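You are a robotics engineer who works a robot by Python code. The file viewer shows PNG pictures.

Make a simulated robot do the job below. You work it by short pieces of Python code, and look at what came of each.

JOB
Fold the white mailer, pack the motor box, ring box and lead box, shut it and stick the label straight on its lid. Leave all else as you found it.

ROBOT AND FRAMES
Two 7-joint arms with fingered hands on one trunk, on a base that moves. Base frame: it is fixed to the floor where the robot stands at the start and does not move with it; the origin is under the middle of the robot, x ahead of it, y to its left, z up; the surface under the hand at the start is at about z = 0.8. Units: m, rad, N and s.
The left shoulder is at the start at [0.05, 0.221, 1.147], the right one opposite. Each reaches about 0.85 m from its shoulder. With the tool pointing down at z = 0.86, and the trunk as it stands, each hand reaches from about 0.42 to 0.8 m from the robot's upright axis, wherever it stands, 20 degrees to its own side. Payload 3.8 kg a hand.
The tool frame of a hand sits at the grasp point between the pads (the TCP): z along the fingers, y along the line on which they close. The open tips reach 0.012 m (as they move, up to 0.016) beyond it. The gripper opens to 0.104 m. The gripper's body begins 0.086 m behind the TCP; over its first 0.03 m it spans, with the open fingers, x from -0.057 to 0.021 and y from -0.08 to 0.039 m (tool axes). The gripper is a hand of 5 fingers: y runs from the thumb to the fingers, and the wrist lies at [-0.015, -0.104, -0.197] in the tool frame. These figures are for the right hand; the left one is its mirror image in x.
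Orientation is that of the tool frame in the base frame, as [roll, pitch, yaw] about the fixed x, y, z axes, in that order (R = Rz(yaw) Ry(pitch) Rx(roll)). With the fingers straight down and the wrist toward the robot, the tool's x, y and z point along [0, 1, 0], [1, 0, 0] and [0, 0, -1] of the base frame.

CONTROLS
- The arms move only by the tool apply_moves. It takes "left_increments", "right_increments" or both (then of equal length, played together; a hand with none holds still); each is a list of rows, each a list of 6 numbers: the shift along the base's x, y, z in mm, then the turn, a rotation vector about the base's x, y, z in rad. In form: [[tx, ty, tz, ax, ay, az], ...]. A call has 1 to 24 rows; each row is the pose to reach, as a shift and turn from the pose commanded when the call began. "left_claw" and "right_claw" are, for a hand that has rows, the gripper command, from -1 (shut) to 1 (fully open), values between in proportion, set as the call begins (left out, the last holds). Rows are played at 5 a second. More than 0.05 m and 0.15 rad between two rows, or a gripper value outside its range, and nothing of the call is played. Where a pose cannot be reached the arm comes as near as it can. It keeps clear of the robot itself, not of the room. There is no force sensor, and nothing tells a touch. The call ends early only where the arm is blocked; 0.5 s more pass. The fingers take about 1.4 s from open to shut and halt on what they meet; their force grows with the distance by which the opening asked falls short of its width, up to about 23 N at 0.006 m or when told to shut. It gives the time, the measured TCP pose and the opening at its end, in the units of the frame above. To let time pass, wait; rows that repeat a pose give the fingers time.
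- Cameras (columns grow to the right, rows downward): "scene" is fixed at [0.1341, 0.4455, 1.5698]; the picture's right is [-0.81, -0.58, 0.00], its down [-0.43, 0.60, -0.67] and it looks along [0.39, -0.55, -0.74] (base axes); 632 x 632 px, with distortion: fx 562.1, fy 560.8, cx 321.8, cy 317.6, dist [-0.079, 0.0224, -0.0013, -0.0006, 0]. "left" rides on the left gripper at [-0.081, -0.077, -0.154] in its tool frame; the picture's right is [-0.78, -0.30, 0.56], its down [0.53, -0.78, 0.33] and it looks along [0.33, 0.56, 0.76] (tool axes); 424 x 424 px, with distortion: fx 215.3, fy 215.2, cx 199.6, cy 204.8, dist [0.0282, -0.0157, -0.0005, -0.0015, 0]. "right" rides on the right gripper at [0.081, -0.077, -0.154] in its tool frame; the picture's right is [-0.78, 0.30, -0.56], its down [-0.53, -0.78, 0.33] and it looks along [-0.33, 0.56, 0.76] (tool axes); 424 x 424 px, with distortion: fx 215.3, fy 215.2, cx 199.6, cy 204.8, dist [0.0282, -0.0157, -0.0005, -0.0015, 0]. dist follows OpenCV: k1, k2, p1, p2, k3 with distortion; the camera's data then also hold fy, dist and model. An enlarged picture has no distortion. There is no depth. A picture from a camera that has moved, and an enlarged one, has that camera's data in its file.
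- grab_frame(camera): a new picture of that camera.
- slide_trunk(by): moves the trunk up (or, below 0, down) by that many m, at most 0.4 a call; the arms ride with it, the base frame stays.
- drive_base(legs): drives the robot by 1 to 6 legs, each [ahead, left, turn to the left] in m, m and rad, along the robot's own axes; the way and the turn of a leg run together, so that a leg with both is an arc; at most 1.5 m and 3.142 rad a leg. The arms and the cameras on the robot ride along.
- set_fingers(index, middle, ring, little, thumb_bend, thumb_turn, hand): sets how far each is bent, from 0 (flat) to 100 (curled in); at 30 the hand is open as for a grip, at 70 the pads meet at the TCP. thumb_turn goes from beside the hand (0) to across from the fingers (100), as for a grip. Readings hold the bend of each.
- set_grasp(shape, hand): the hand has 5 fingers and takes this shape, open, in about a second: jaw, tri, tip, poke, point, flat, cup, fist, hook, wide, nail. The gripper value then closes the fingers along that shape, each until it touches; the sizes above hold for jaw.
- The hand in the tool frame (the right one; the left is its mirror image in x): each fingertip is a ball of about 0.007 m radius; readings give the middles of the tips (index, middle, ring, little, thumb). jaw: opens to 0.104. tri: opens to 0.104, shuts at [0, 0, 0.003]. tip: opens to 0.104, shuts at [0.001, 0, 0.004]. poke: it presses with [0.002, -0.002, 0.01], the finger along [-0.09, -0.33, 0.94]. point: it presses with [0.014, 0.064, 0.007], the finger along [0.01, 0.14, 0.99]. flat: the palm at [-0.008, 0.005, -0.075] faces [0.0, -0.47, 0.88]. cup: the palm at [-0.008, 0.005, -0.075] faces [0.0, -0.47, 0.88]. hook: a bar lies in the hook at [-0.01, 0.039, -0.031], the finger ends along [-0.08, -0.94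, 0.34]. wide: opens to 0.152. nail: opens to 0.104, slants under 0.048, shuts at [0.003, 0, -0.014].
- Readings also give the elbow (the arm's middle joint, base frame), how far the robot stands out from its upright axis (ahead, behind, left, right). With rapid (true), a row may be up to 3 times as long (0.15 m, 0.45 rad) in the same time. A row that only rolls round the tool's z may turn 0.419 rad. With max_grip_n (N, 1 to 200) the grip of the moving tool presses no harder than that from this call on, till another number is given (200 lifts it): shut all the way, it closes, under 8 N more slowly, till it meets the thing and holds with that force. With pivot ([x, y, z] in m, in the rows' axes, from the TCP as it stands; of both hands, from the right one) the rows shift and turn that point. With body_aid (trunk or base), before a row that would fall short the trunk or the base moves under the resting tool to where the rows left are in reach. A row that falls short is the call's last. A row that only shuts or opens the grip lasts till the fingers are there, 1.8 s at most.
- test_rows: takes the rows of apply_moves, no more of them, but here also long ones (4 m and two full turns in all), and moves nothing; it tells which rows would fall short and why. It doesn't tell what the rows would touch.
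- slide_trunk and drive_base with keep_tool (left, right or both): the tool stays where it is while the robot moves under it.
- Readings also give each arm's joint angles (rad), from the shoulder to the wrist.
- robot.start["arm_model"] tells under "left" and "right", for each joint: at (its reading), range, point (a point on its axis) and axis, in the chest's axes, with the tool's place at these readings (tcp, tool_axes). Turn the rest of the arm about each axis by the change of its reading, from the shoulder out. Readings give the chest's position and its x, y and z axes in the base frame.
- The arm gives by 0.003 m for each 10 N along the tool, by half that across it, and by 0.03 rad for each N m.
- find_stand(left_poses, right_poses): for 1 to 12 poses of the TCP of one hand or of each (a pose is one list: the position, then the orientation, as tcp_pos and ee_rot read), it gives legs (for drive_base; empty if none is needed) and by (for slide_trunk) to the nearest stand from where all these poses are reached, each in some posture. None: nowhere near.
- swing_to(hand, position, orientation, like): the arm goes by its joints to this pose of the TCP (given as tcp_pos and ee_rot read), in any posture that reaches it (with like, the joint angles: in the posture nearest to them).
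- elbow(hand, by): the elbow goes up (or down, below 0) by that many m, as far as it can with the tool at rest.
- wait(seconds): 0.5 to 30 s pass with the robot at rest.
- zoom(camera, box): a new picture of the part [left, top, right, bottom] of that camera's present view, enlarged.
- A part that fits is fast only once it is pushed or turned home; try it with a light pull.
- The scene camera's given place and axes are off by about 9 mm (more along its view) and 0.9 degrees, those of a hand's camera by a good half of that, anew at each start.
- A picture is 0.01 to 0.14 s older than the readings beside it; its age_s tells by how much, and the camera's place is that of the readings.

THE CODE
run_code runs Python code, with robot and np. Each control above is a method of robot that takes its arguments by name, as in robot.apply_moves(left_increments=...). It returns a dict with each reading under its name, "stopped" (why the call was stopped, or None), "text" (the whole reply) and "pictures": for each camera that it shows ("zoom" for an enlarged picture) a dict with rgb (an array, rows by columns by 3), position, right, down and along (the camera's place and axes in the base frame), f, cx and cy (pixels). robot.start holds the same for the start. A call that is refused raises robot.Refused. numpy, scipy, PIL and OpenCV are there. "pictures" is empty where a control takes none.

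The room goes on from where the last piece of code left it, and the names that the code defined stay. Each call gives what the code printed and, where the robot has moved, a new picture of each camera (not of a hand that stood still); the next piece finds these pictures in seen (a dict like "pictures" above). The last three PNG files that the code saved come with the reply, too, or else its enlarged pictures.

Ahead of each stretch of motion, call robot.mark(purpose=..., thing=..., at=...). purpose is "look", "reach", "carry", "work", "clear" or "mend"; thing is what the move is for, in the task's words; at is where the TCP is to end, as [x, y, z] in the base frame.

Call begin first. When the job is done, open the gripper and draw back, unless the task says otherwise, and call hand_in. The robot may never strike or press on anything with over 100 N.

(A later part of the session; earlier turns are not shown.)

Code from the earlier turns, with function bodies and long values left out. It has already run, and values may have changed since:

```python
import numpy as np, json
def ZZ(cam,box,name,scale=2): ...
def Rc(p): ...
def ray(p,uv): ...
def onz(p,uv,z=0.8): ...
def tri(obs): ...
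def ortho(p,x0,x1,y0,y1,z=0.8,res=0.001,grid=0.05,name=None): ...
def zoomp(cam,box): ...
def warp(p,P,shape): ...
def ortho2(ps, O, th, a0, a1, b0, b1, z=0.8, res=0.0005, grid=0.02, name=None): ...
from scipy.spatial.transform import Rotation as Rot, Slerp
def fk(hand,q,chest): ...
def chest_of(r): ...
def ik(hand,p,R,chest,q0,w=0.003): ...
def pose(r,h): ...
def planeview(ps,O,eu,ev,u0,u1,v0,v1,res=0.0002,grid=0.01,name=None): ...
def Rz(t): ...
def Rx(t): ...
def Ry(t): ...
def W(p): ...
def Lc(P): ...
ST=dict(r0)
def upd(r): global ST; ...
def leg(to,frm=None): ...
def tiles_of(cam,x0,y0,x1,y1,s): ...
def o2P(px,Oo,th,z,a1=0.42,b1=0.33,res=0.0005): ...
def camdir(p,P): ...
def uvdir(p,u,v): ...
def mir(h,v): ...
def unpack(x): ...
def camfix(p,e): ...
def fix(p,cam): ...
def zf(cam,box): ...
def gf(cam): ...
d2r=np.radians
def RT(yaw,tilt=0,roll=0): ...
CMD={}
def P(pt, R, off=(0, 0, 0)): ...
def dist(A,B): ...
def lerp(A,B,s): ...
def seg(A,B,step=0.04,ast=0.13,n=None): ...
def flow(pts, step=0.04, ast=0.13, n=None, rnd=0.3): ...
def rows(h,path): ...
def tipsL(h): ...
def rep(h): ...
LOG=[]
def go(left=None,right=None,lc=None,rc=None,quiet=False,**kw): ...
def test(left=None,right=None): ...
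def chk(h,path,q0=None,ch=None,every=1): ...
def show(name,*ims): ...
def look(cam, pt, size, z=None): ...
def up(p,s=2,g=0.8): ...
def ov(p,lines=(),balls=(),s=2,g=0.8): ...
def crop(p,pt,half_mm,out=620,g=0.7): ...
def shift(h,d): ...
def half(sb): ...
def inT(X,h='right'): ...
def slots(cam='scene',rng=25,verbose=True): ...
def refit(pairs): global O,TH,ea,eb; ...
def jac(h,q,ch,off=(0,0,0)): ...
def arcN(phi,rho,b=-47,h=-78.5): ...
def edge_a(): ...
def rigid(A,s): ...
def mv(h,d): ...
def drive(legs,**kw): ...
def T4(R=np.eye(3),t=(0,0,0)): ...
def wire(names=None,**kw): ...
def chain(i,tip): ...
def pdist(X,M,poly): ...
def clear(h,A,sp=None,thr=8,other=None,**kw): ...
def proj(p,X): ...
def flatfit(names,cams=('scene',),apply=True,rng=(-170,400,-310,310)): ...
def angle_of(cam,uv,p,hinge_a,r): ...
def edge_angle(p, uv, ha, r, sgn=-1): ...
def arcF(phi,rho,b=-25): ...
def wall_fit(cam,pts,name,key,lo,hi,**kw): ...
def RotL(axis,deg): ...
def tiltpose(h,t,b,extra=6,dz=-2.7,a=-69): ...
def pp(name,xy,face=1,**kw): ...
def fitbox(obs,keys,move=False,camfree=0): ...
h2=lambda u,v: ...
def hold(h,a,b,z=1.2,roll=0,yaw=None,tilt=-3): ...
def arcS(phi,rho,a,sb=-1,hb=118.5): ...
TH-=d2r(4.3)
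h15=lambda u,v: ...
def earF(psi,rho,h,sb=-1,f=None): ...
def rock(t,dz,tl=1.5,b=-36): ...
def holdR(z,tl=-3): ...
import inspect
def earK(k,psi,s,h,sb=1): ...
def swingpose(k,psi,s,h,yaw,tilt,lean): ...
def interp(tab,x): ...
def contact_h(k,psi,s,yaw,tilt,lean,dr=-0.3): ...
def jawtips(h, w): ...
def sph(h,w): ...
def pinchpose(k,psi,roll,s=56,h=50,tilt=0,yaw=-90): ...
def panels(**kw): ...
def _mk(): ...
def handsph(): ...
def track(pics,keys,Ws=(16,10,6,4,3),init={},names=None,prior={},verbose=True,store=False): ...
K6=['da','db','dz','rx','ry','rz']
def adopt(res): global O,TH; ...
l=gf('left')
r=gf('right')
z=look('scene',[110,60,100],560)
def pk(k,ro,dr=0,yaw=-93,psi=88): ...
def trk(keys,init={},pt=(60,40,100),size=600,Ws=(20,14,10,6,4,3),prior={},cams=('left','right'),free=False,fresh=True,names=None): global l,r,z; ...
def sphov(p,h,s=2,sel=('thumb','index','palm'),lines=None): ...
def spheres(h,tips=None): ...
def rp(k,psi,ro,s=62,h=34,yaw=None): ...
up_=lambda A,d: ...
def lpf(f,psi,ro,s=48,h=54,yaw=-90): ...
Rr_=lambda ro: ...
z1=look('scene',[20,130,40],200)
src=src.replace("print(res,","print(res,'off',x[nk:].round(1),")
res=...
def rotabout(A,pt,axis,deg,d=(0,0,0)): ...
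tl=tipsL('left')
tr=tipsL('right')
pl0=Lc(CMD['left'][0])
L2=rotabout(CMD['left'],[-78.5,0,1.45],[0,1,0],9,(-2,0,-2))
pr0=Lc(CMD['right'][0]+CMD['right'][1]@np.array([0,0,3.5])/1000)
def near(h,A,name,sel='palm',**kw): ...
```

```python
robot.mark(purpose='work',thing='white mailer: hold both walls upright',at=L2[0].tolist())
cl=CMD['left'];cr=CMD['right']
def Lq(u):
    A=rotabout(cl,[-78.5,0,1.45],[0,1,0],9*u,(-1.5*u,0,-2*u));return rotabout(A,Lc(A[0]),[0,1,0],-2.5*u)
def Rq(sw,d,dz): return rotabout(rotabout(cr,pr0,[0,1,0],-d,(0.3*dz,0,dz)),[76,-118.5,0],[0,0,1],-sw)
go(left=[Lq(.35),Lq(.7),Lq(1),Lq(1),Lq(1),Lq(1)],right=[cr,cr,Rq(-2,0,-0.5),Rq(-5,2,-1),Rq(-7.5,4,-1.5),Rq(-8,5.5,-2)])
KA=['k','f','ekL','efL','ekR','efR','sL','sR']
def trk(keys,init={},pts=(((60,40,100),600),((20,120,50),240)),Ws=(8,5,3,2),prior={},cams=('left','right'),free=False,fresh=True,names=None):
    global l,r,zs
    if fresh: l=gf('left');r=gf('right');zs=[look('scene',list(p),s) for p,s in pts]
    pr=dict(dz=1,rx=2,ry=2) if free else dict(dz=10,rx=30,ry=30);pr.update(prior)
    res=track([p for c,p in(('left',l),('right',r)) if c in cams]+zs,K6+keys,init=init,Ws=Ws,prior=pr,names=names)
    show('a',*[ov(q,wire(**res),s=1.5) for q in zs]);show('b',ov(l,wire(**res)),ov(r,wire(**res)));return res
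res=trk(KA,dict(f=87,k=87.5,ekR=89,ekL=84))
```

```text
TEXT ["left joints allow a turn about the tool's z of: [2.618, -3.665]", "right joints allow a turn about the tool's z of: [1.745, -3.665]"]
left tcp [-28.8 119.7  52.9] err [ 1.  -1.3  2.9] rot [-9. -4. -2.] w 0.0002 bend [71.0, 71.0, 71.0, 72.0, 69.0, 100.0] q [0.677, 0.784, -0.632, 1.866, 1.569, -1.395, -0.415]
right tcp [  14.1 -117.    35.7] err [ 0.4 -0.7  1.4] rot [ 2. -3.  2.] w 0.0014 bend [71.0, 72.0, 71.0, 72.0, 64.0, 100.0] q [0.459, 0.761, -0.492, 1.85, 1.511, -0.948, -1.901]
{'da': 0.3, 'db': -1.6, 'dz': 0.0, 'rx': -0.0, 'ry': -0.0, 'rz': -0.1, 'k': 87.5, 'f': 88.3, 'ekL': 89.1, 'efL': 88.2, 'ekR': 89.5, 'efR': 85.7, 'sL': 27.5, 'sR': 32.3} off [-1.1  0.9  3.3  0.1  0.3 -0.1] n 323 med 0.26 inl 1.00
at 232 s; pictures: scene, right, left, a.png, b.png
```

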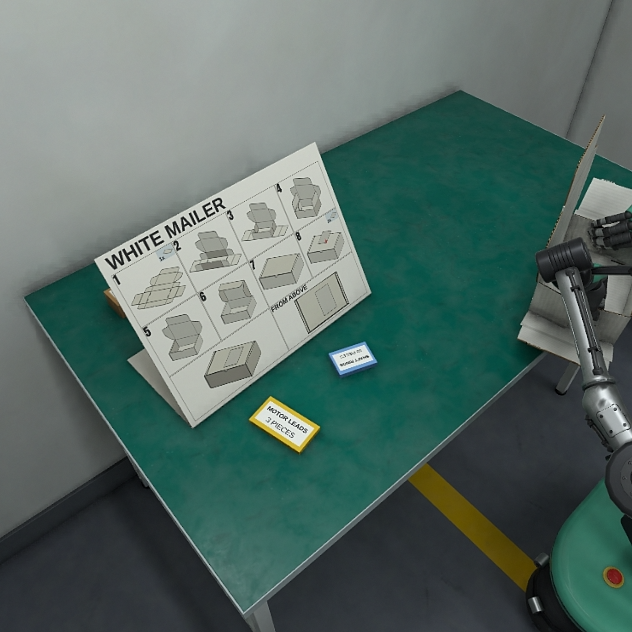

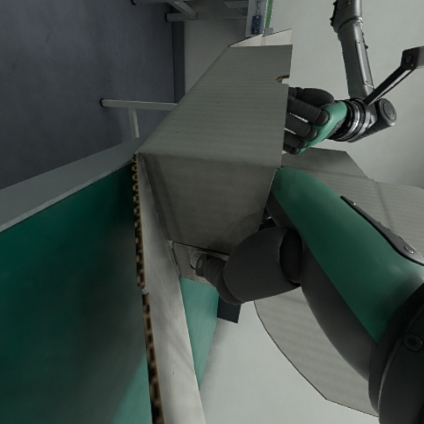

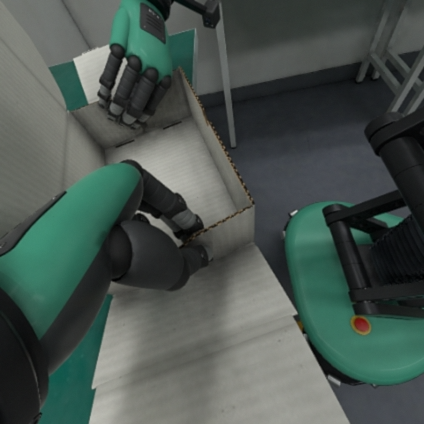

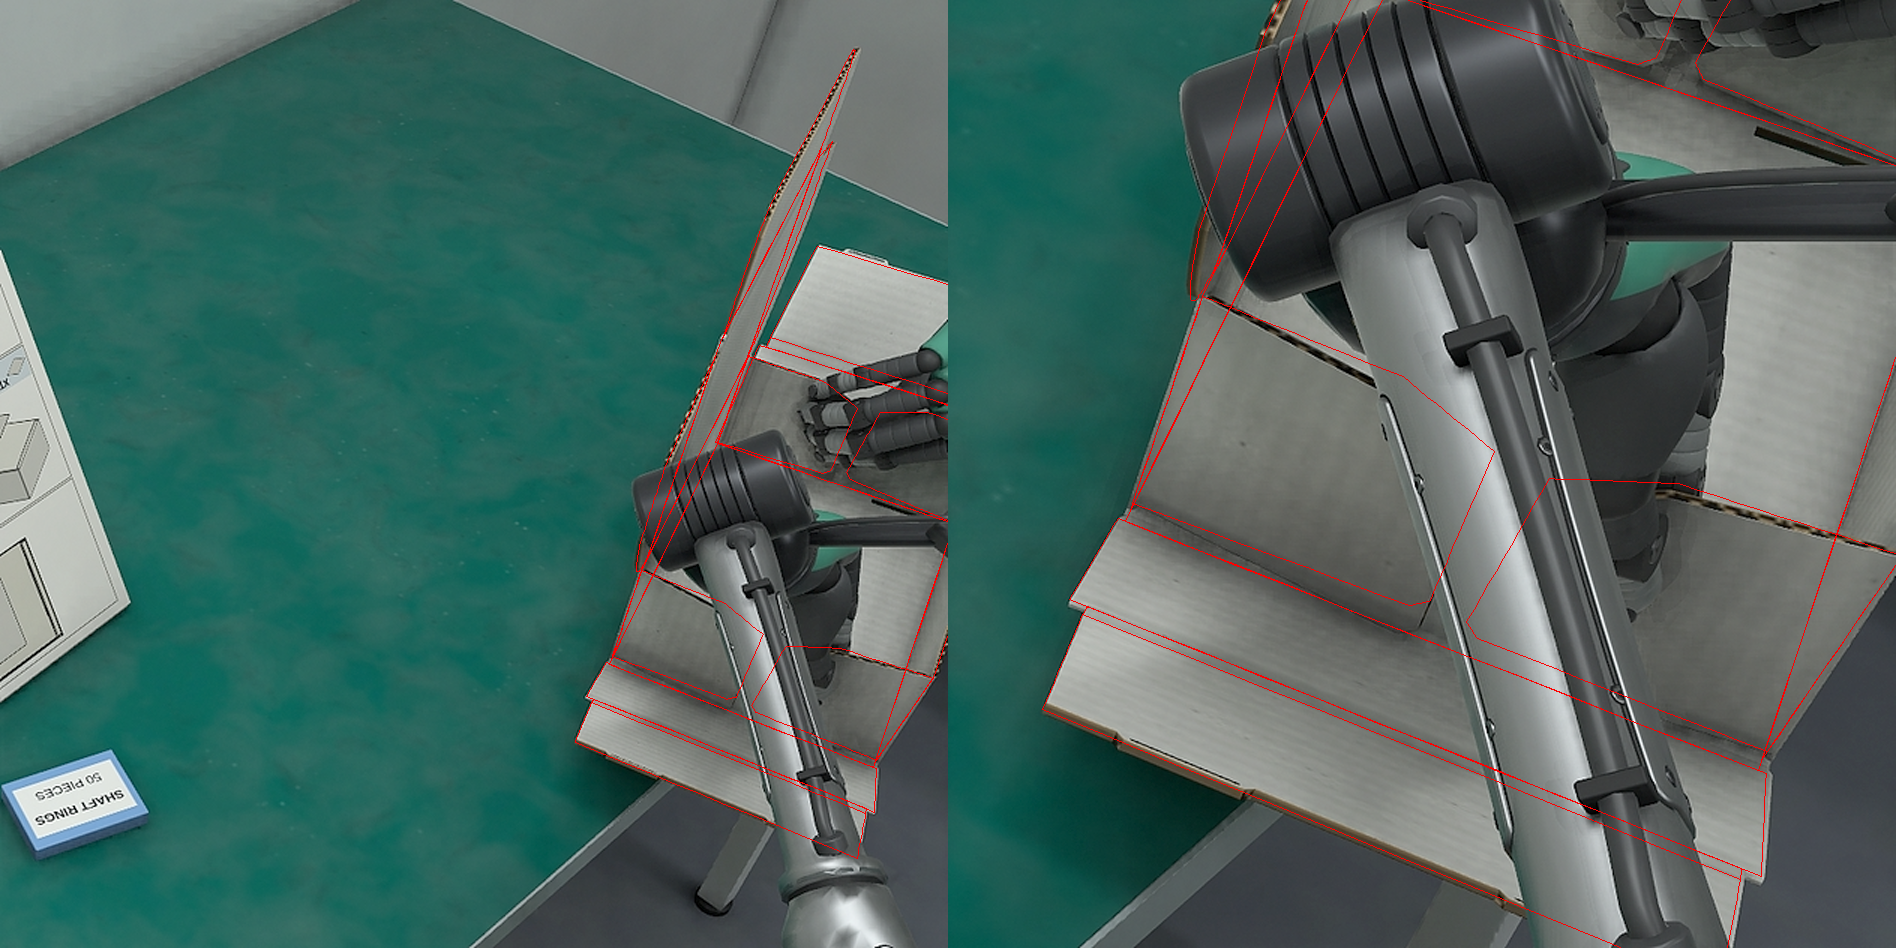

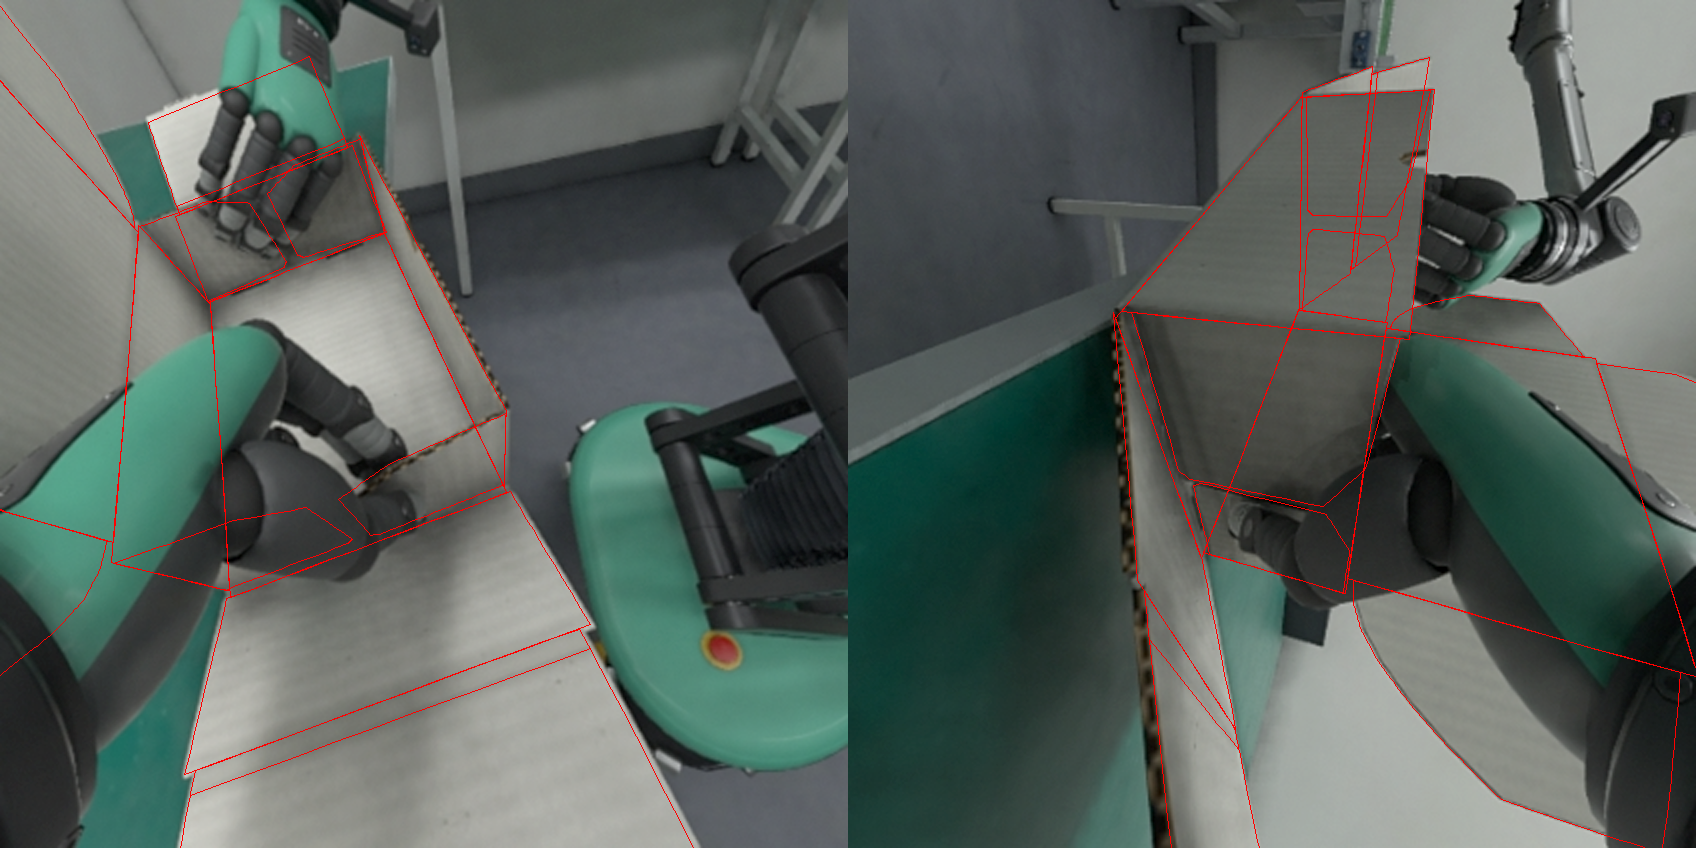

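```python
adopt(res)
print(near('right',pose(ST,'right'),'efR'),near('right',pose(ST,'right'),'f'))
show('b',up(look('right',[-58,-120,80],70),2,0.6),up(look('left',[-55,-118,80],80),2,0.6))
```

```text
O [ 0.177 -0.477  0.799] TH 5.56 edge a -36.9
(np.float64(-2.4), [-60.0, -117.0, 89.0]) (np.float64(7.5), [-60.0, -117.0, 89.0])
at 232 s; pictures: b.png
```

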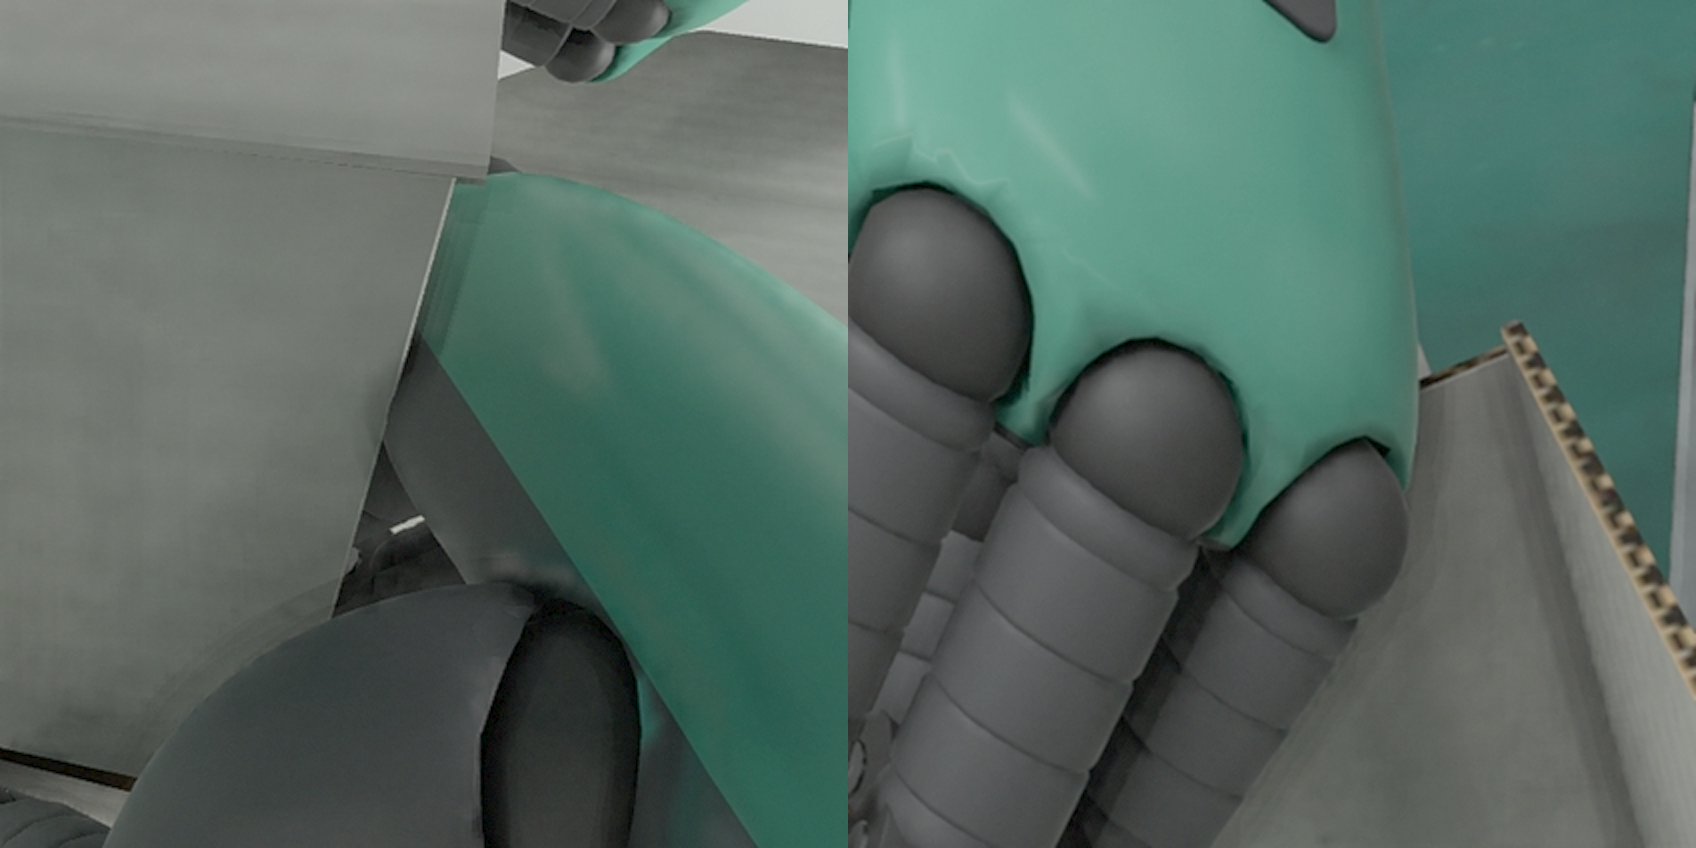

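```python
pr1=Lc(CMD['right'][0]+CMD['right'][1]@np.array([0,0,3.5])/1000);cr=CMD['right']
go(right=[rotabout(cr,pr1,[0,1,0],-1.5,(0,0,-0.4)),rotabout(cr,pr1,[0,1,0],-3,(0,0,-0.8))])
res=trk(KA,dict(ekL=81),Ws=(5,3,2))
print(near('right',pose(ST,'right'),'efR',**res),near('right',pose(ST,'right'),'f',**res))
show('c',up(look('right',[-58,-120,80],70),2,0.6),up(look('left',[-55,-118,80],80),2,0.6))
```

```text
TEXT ["right joints allow a turn about the tool's z of: [1.745, -3.665]"]
right tcp [  14.2 -115.5   35.8] err [ 0.7 -0.9  2.4] rot [-1.  1.  4.] w 0.0013 bend [72.0, 72.0, 71.0, 72.0, 64.0, 100.0] q [0.424, 0.763, -0.476, 1.864, 1.515, -0.908, -1.951]
{'da': -0.0, 'db': -0.2, 'dz': 0.0, 'rx': -0.0, 'ry': -0.0, 'rz': -0.0, 'k': 87.8, 'f': 88.4, 'ekL': 88.1, 'efL': 87.9, 'ekR': 90.0, 'efR': 86.4, 'sL': 27.0, 'sR': 32.2} off [-1.1  1.4  3.4  0.7  0.4  0.1] n 306 med 0.27 inl 1.00
(np.float64(-6.0), [-62.0, -117.0, 85.0]) (np.float64(4.0), [-62.0, -117.0, 85.0])
at 233 s; pictures: scene, a.png, b.png, c.png
```

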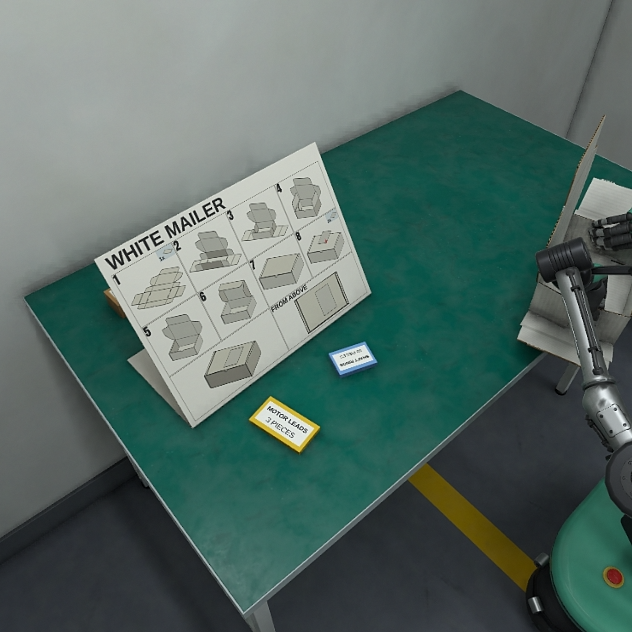

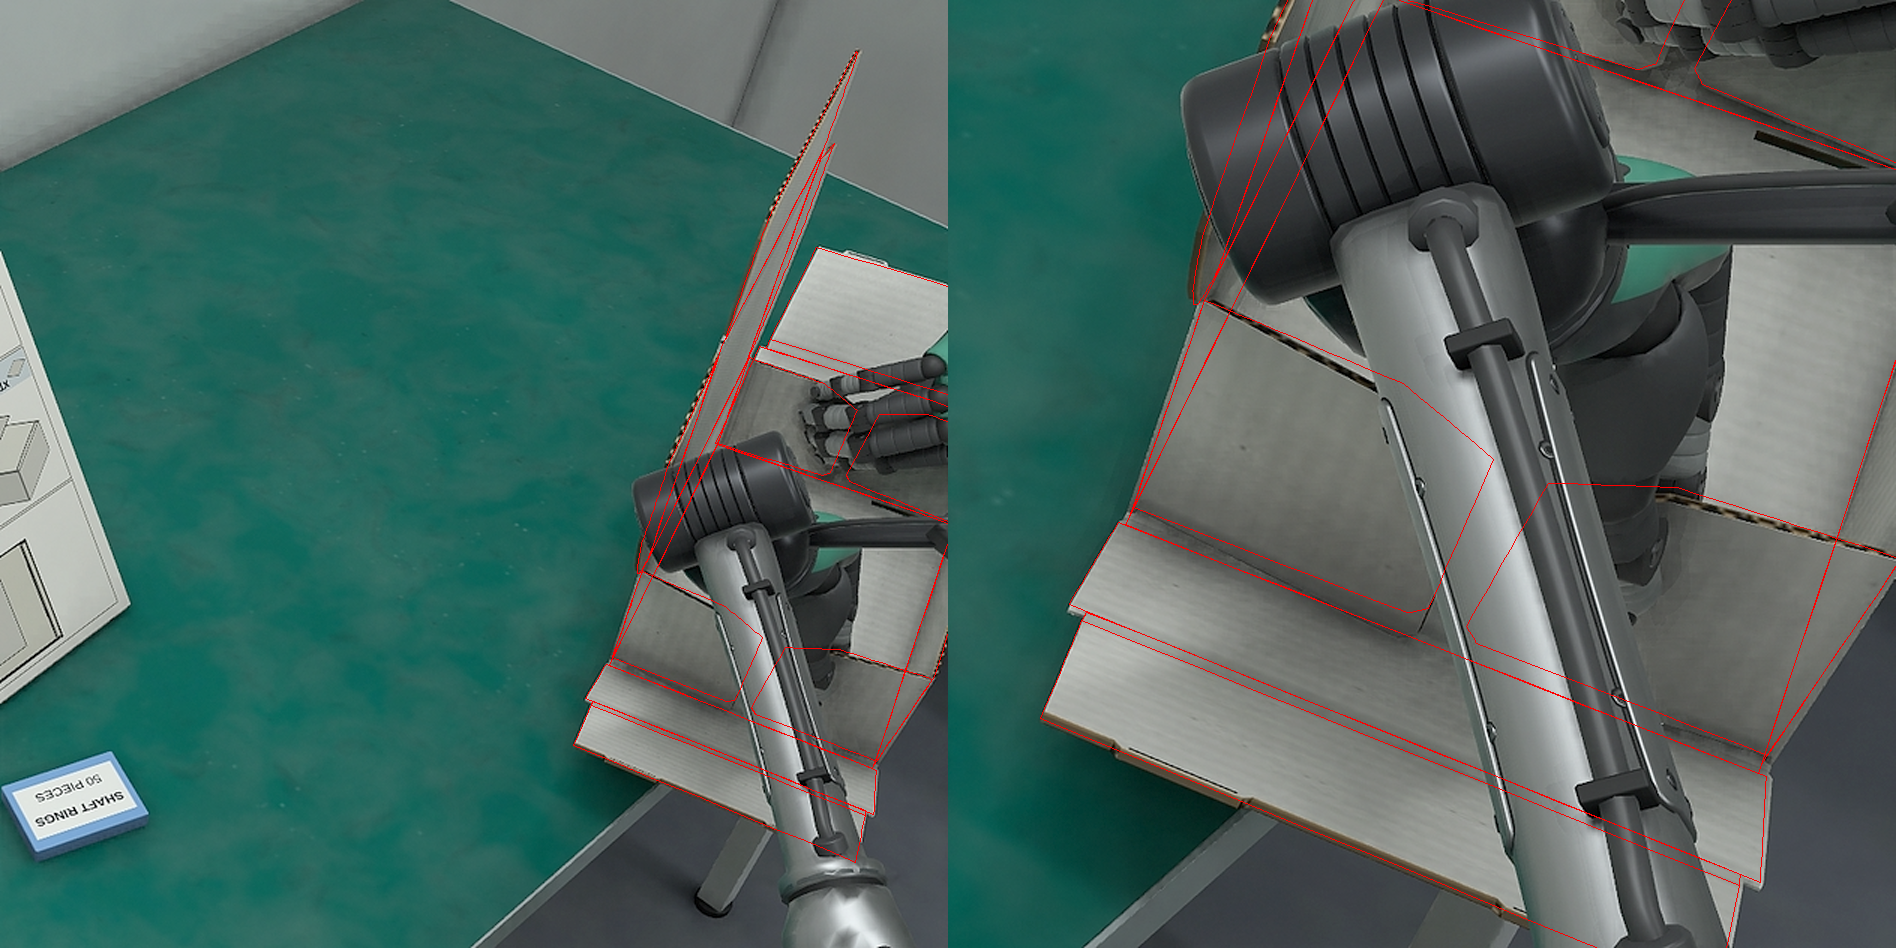

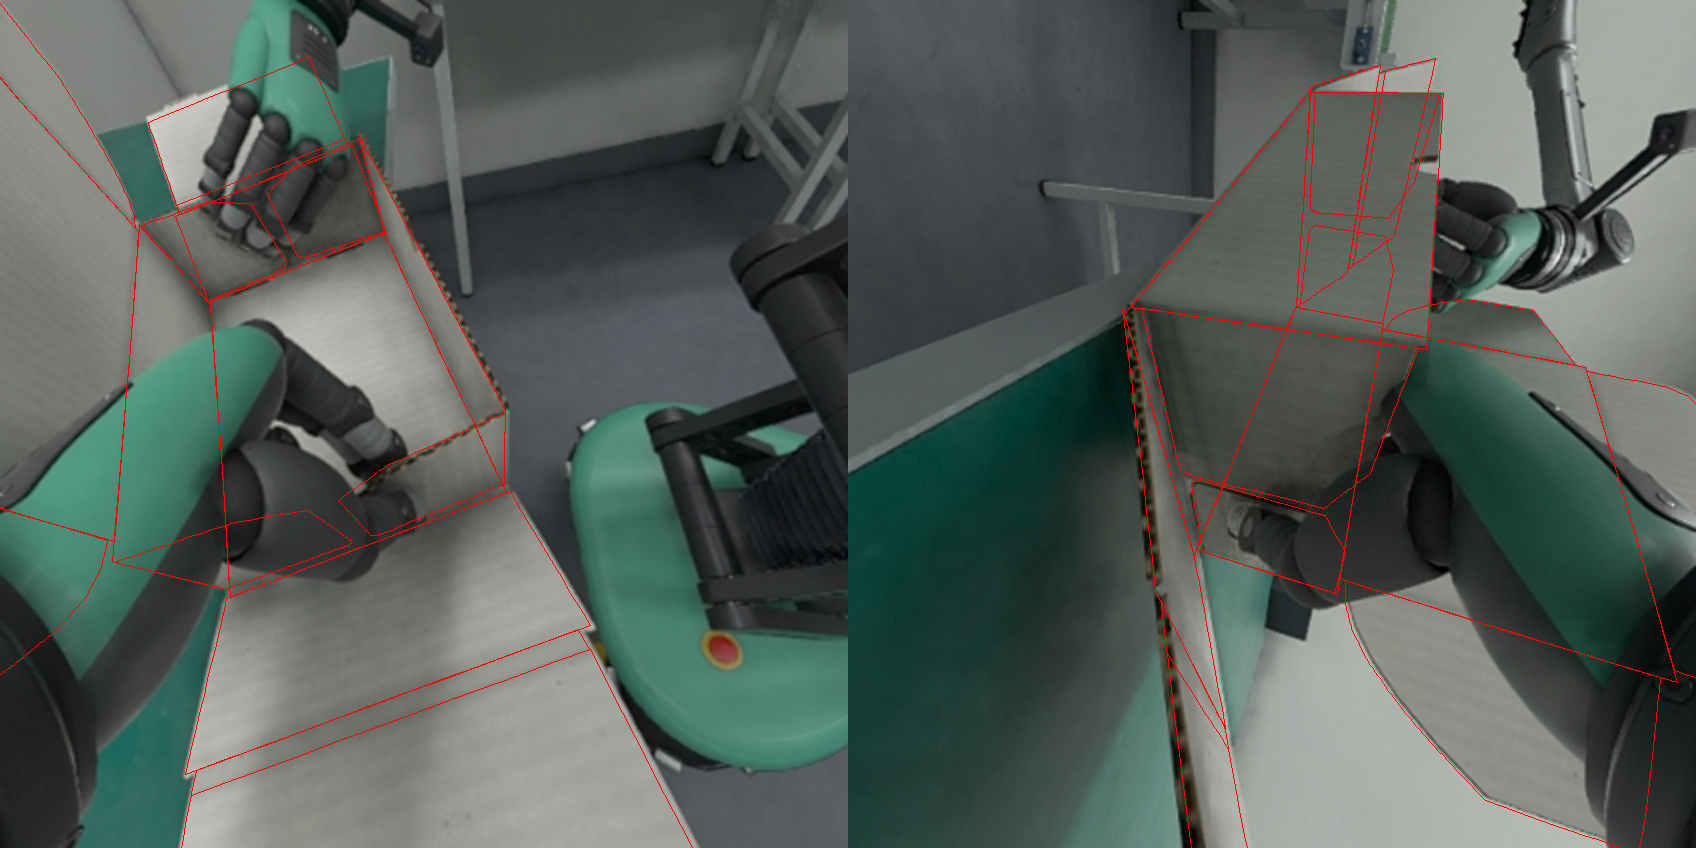

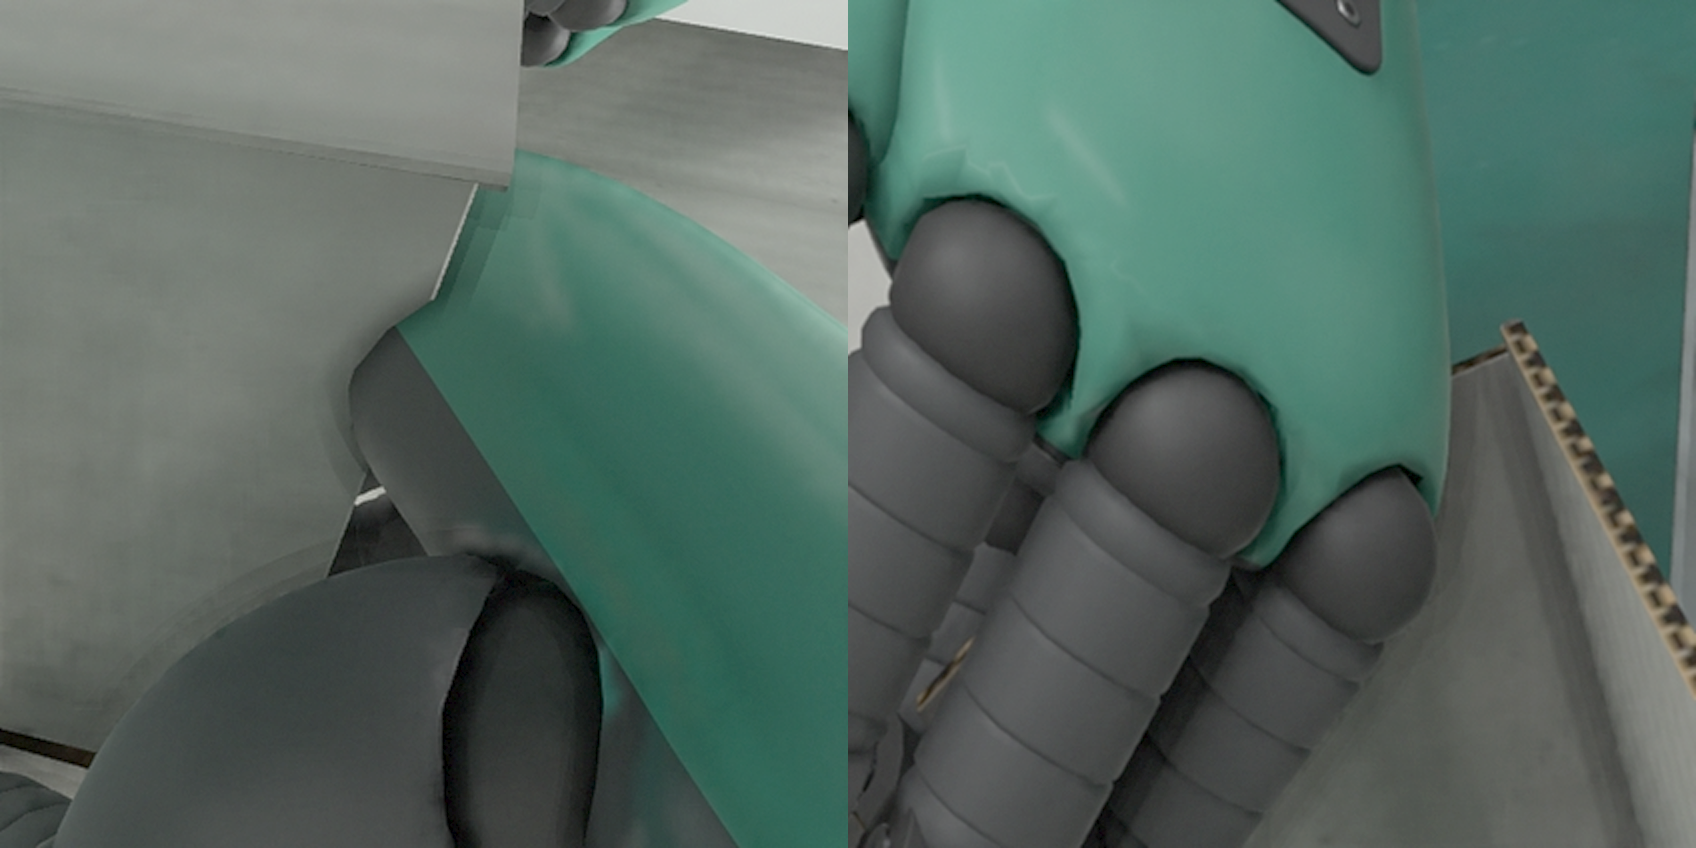

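```python
go(right=[rotabout(cr,pr1,[0,1,0],-4.2,(0,0,-1.0)),rotabout(cr,pr1,[0,1,0],-5.5,(0,0,-1.2))])
res=trk(KA,dict(ekL=81),Ws=(5,3,2))
print(near('right',pose(ST,'right'),'efR',**res),near('right',pose(ST,'right'),'f',**res))
def jerr(h):
    t,R,_=fk(h,ST[h+'_joint angles'],chest_of(ST));return ((t-CMD[h][0])@Rz(TH)*1000).round(1),(Rot.from_matrix(R@CMD[h][1].T).as_rotvec()@Rz(TH)*1000).round(0)
for c_,s_ in LOG[-6:]:
    t,R,_=fk('right',s_['right_joint angles'],chest_of(s_));print(((t-c_['right'][0])@Rz(TH)*1000).round(1),(Rot.from_matrix(R@c_['right'][1].T).as_rotvec()@Rz(TH)*1000).round(0))
show('c',up(look('right',[-58,-120,80],70),2,0.6),up(look('left',[-55,-118,80],80),2,0.6))
```

```text
TEXT ["right joints allow a turn about the tool's z of: [3.142, -3.665]"]
right tcp [  13.2 -114.1   37.2] err [-0.2  0.5  4.3] rot [ 1. 10. -3.] w 0.0013 bend [72.0, 72.0, 71.0, 72.0, 64.0, 100.0] q [0.396, 0.766, -0.463, 1.876, 1.524, -0.876, -1.984]
{'da': -0.4, 'db': -1.2, 'dz': 0.0, 'rx': -0.0, 'ry': -0.0, 'rz': -0.1, 'k': 88.1, 'f': 88.2, 'ekL': 88.7, 'efL': 87.4, 'ekR': 94.6, 'efR': 87.3, 'sL': 26.6, 'sR': 32.6} off [-0.9  2.8  4.   0.9 -0.2 -0.7] n 290 med 0.27 inl 0.99
(np.float64(-6.4), [-64.0, -115.0, 84.0]) (np.float64(2.0), [-64.0, -115.0, 84.0])
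[ 0.6 -0.3  1.9] [ 1. -7.  1.]
[0.1 0.3 1.1] [ 2. -4.  1.]
[ 0.7 -0.4  1.7] [ 2. -6.  0.]
[-0.5 -0.4  0.9] [ 2. -4.  1.]
[-0.2 -0.1  1.9] [-1.  0.  1.]
[-0.6  0.6  3.2] [ 3. 11. -3.]
at 234 s; pictures: scene, a.png, b.png, c.png
```

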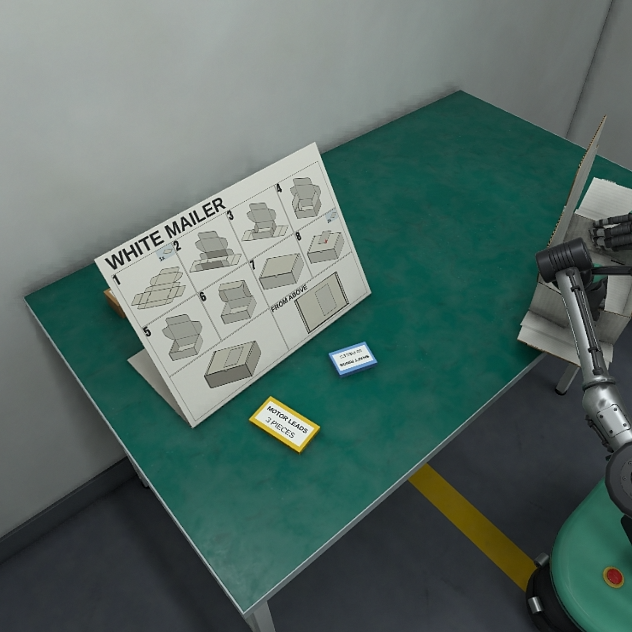

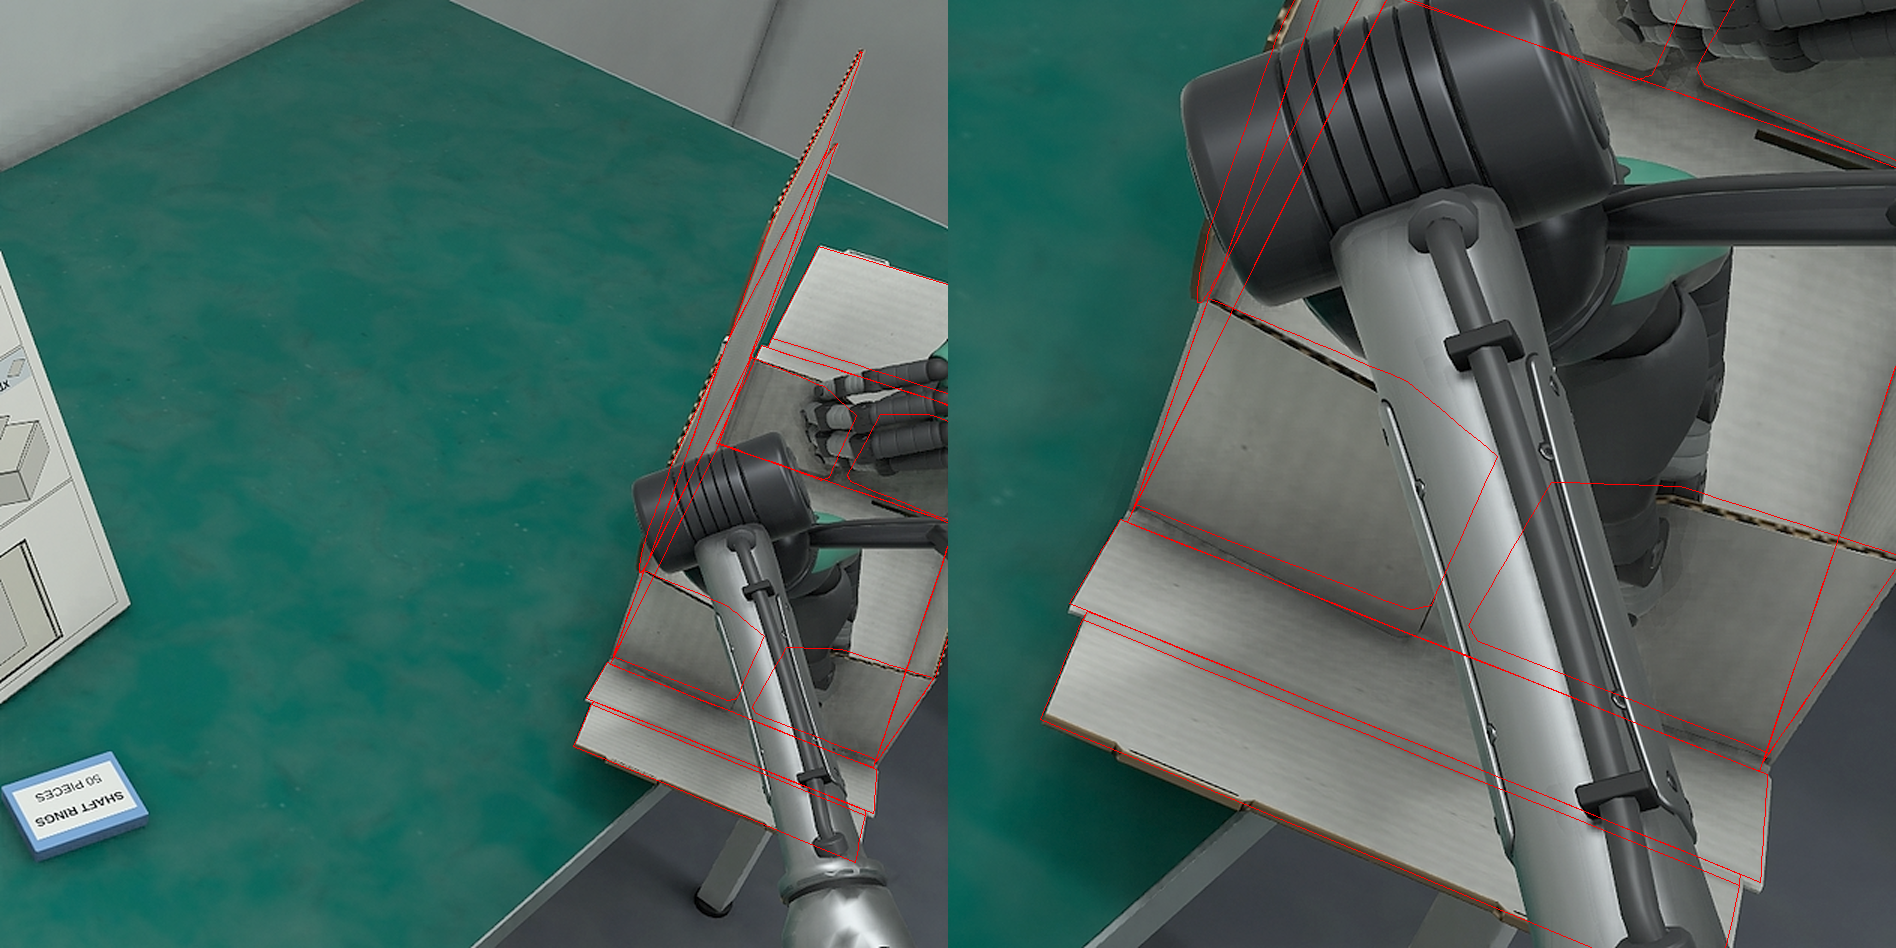

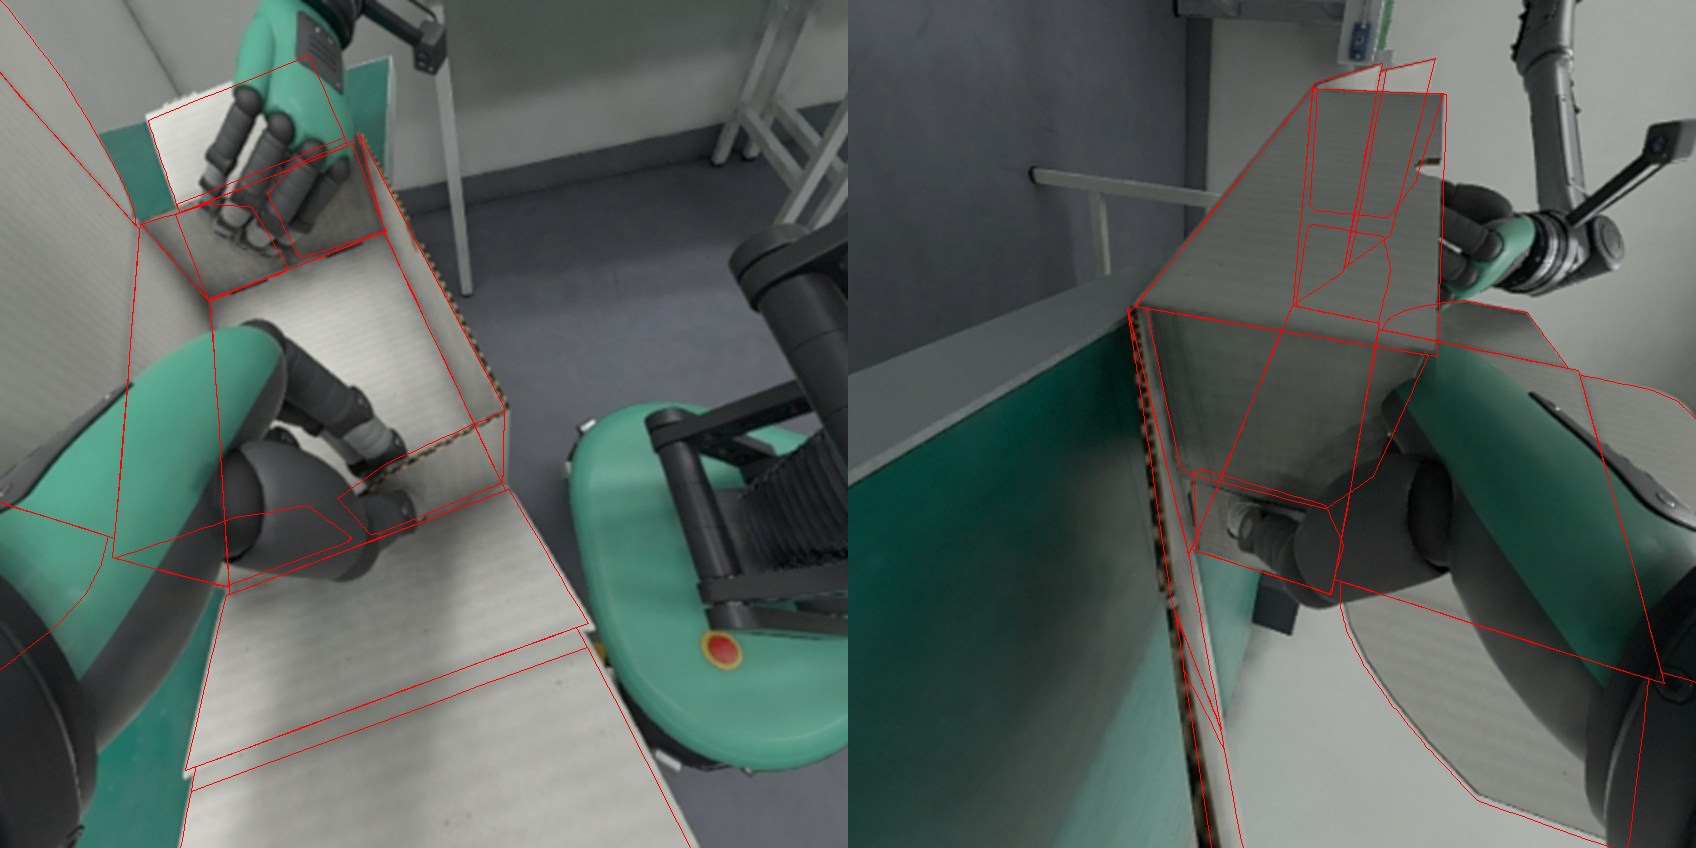

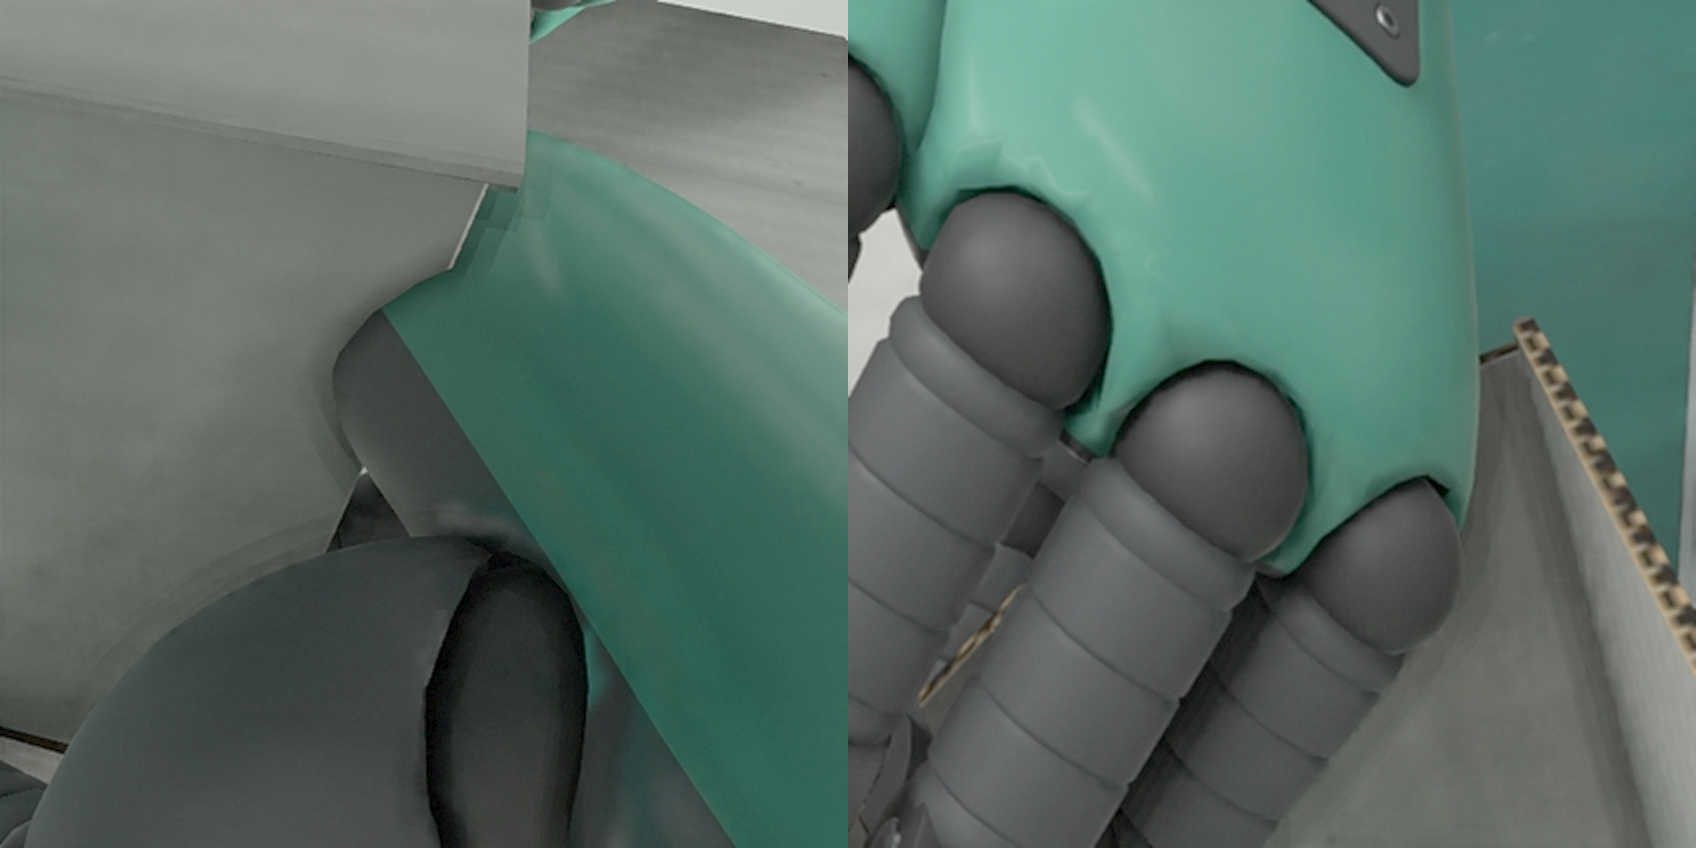

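```python
res.update(db=0,ekL=81,ekR=89);adopt(res)
FT=np.array([2.3,38.3,7.3])   # between index and middle tip, left hand, opening 63
def LF(b,z_,t,a=-8,sb=1): return P([a,b,z_],RT(-90*sb,t),FT*[sb,1,1])
def pol(phi,rho,off=0): return 122+rho*np.cos(d2r(phi))+off*np.sin(d2r(phi)),1.45+rho*np.sin(d2r(phi))-off*np.cos(d2r(phi))
c=CMD['left'];preF=LF(*pol(22,176),38)
wp=[c,up_(c,[0,4,14]),LF(105,112,4,-22),LF(215,118,20,-12),LF(296,108,34),preF]
pl=[up_(c,[0,1,3]),up_(c,[0,3,8])]+flow(wp[1:],step=0.04,ast=0.13)
for i,A in enumerate(pl): print(i,Lc(A[0]).round(0),clear('left',A,sp=sph('left',min(63,3+14*(i+1))),other=(pose(ST,'right'),None),thr=8,sL=33))
chk('left',pl,every=2)
def fingpos(th,r_,sp=None):
    p=d2r(th/2 if sp is None else sp);t=d2r(th);u=7.6*np.sin(p)+r_*np.sin(t)-8.5*np.cos(t);return 122-u,79.15+7.6*np.cos(p)+r_*np.cos(t)+8.5*np.sin(t)
```

```text
O [ 0.176 -0.478  0.799] TH 5.46 edge a -36.5
0 [-30. 123.  53.] ['efL:indexT 4', 'dL:wrist 7']
1 [-30. 125.  58.] []
2 [-28. 132.  81.] []
3 [-26. 138.  98.] []
4 [-24. 149. 111.] []
5 [-21. 183. 115.] []
6 [-17. 222. 113.] ['iL:thumbT -0']
7 [-14. 260. 109.] []
8 [-12. 297. 101.] []
9 [-10. 328.  87.] []
10 [-10. 320.  50.] []
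0 [ 0.68  0.79 -0.63  1.87  1.57 -1.4  -0.41] e0.0 elb [-143.  486.  172.] wr [ 55. 230. 230.]
2 [ 0.67  0.86 -0.58  2.    1.55 -1.37 -0.39] e0.0 elb [-147.  504.  184.] wr [ 35. 242. 265.]
4 [ 0.59  1.   -0.47  2.2   1.48 -1.25 -0.43] e0.0 elb [-164.  539.  206.] wr [ -6. 266. 301.]
6 [-0.02  1.03  0.15  2.2   1.75 -1.19 -0.82] e0.1 elb [-246.  581.  198.] wr [ -2. 374. 276.]
8 [-0.24  0.8   0.48  2.02  1.96 -1.4  -1.18] e0.0 elb [-308.  565.  157.] wr [  3. 482. 227.]
10 [-0.23  0.66  0.46  1.8   2.04 -1.49 -1.45] e0.0 elb [-324.  540.  130.] wr [  5. 524. 141.]
at 234 s; pictures: none, as the robot has not moved
```

```python
wp=[up_(c,[0,3,8]),LF(100,112,3,-22),LF(205,132,10,-12),LF(300,122,30),preF]
pl=[up_(c,[0,1,3]),up_(c,[0,3,8])]+flow(wp,step=0.042,ast=0.13)
print([clear('left',A,sp=sph('left',min(63,3+14*(i+1))),thr=8,sL=36) for i,A in enumerate(pl)])
robot.mark(purpose='reach',thing='white mailer: left side wall',at=preF[0].tolist())
go(left=pl,lc=63/52-1)
print(np.array(ST['left_fingertips'])*1000)
res=trk(KA,dict(sL=32,ekL=83),Ws=(12,8,5,3,2));rep('right')
```

```text
[['efL:indexT 4', 'dL:wrist 7'], [], [], [], [], [], [], [], [], [], [], []]
TEXT ["left joints allow a turn about the tool's z of: [1.92, -1.222]"]
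left tcp [ -7.6 320.4  50. ] err [2.7 0.6 0.4] rot [-4. -7.  7.] w 0.064 bend [45.0, 46.0, 46.0, 45.0, 46.0, 99.0] q [-0.29, 0.754, 0.426, 1.799, 2.135, -1.401, -1.499]
[[ -4.9  38.6   4. ]
 [ 11.2  39.2   3.7]
 [ 27.6  38.9   0.5]
 [ 42.1  42.2 -11.2]
 [  0.7 -40.9   3.3]]
{'da': -0.3, 'db': 4.0, 'dz': -0.0, 'rx': 0.0, 'ry': -0.0, 'rz': -0.4, 'k': 86.7, 'f': 98.7, 'ekL': 85.5, 'efL': 120.5, 'ekR': 100.8, 'efR': 88.4, 'sL': 38.2, 'sR': 26.1} off [-4.  -1.1  0.4  2.9 -2.   1.7] n 291 med 0.51 inl 0.99
right tcp [  12.7 -114.8   36.5] err [-1.3 -0.2  3.6] rot [ 1. 13. -7.] w 0.0 bend [71.0, 72.0, 72.0, 72.0, 64.0, 100.0] q [0.394, 0.768, -0.463, 1.881, 1.52, -0.874, -1.977]
at 237 s; pictures: scene, left, a.png, b.png
```

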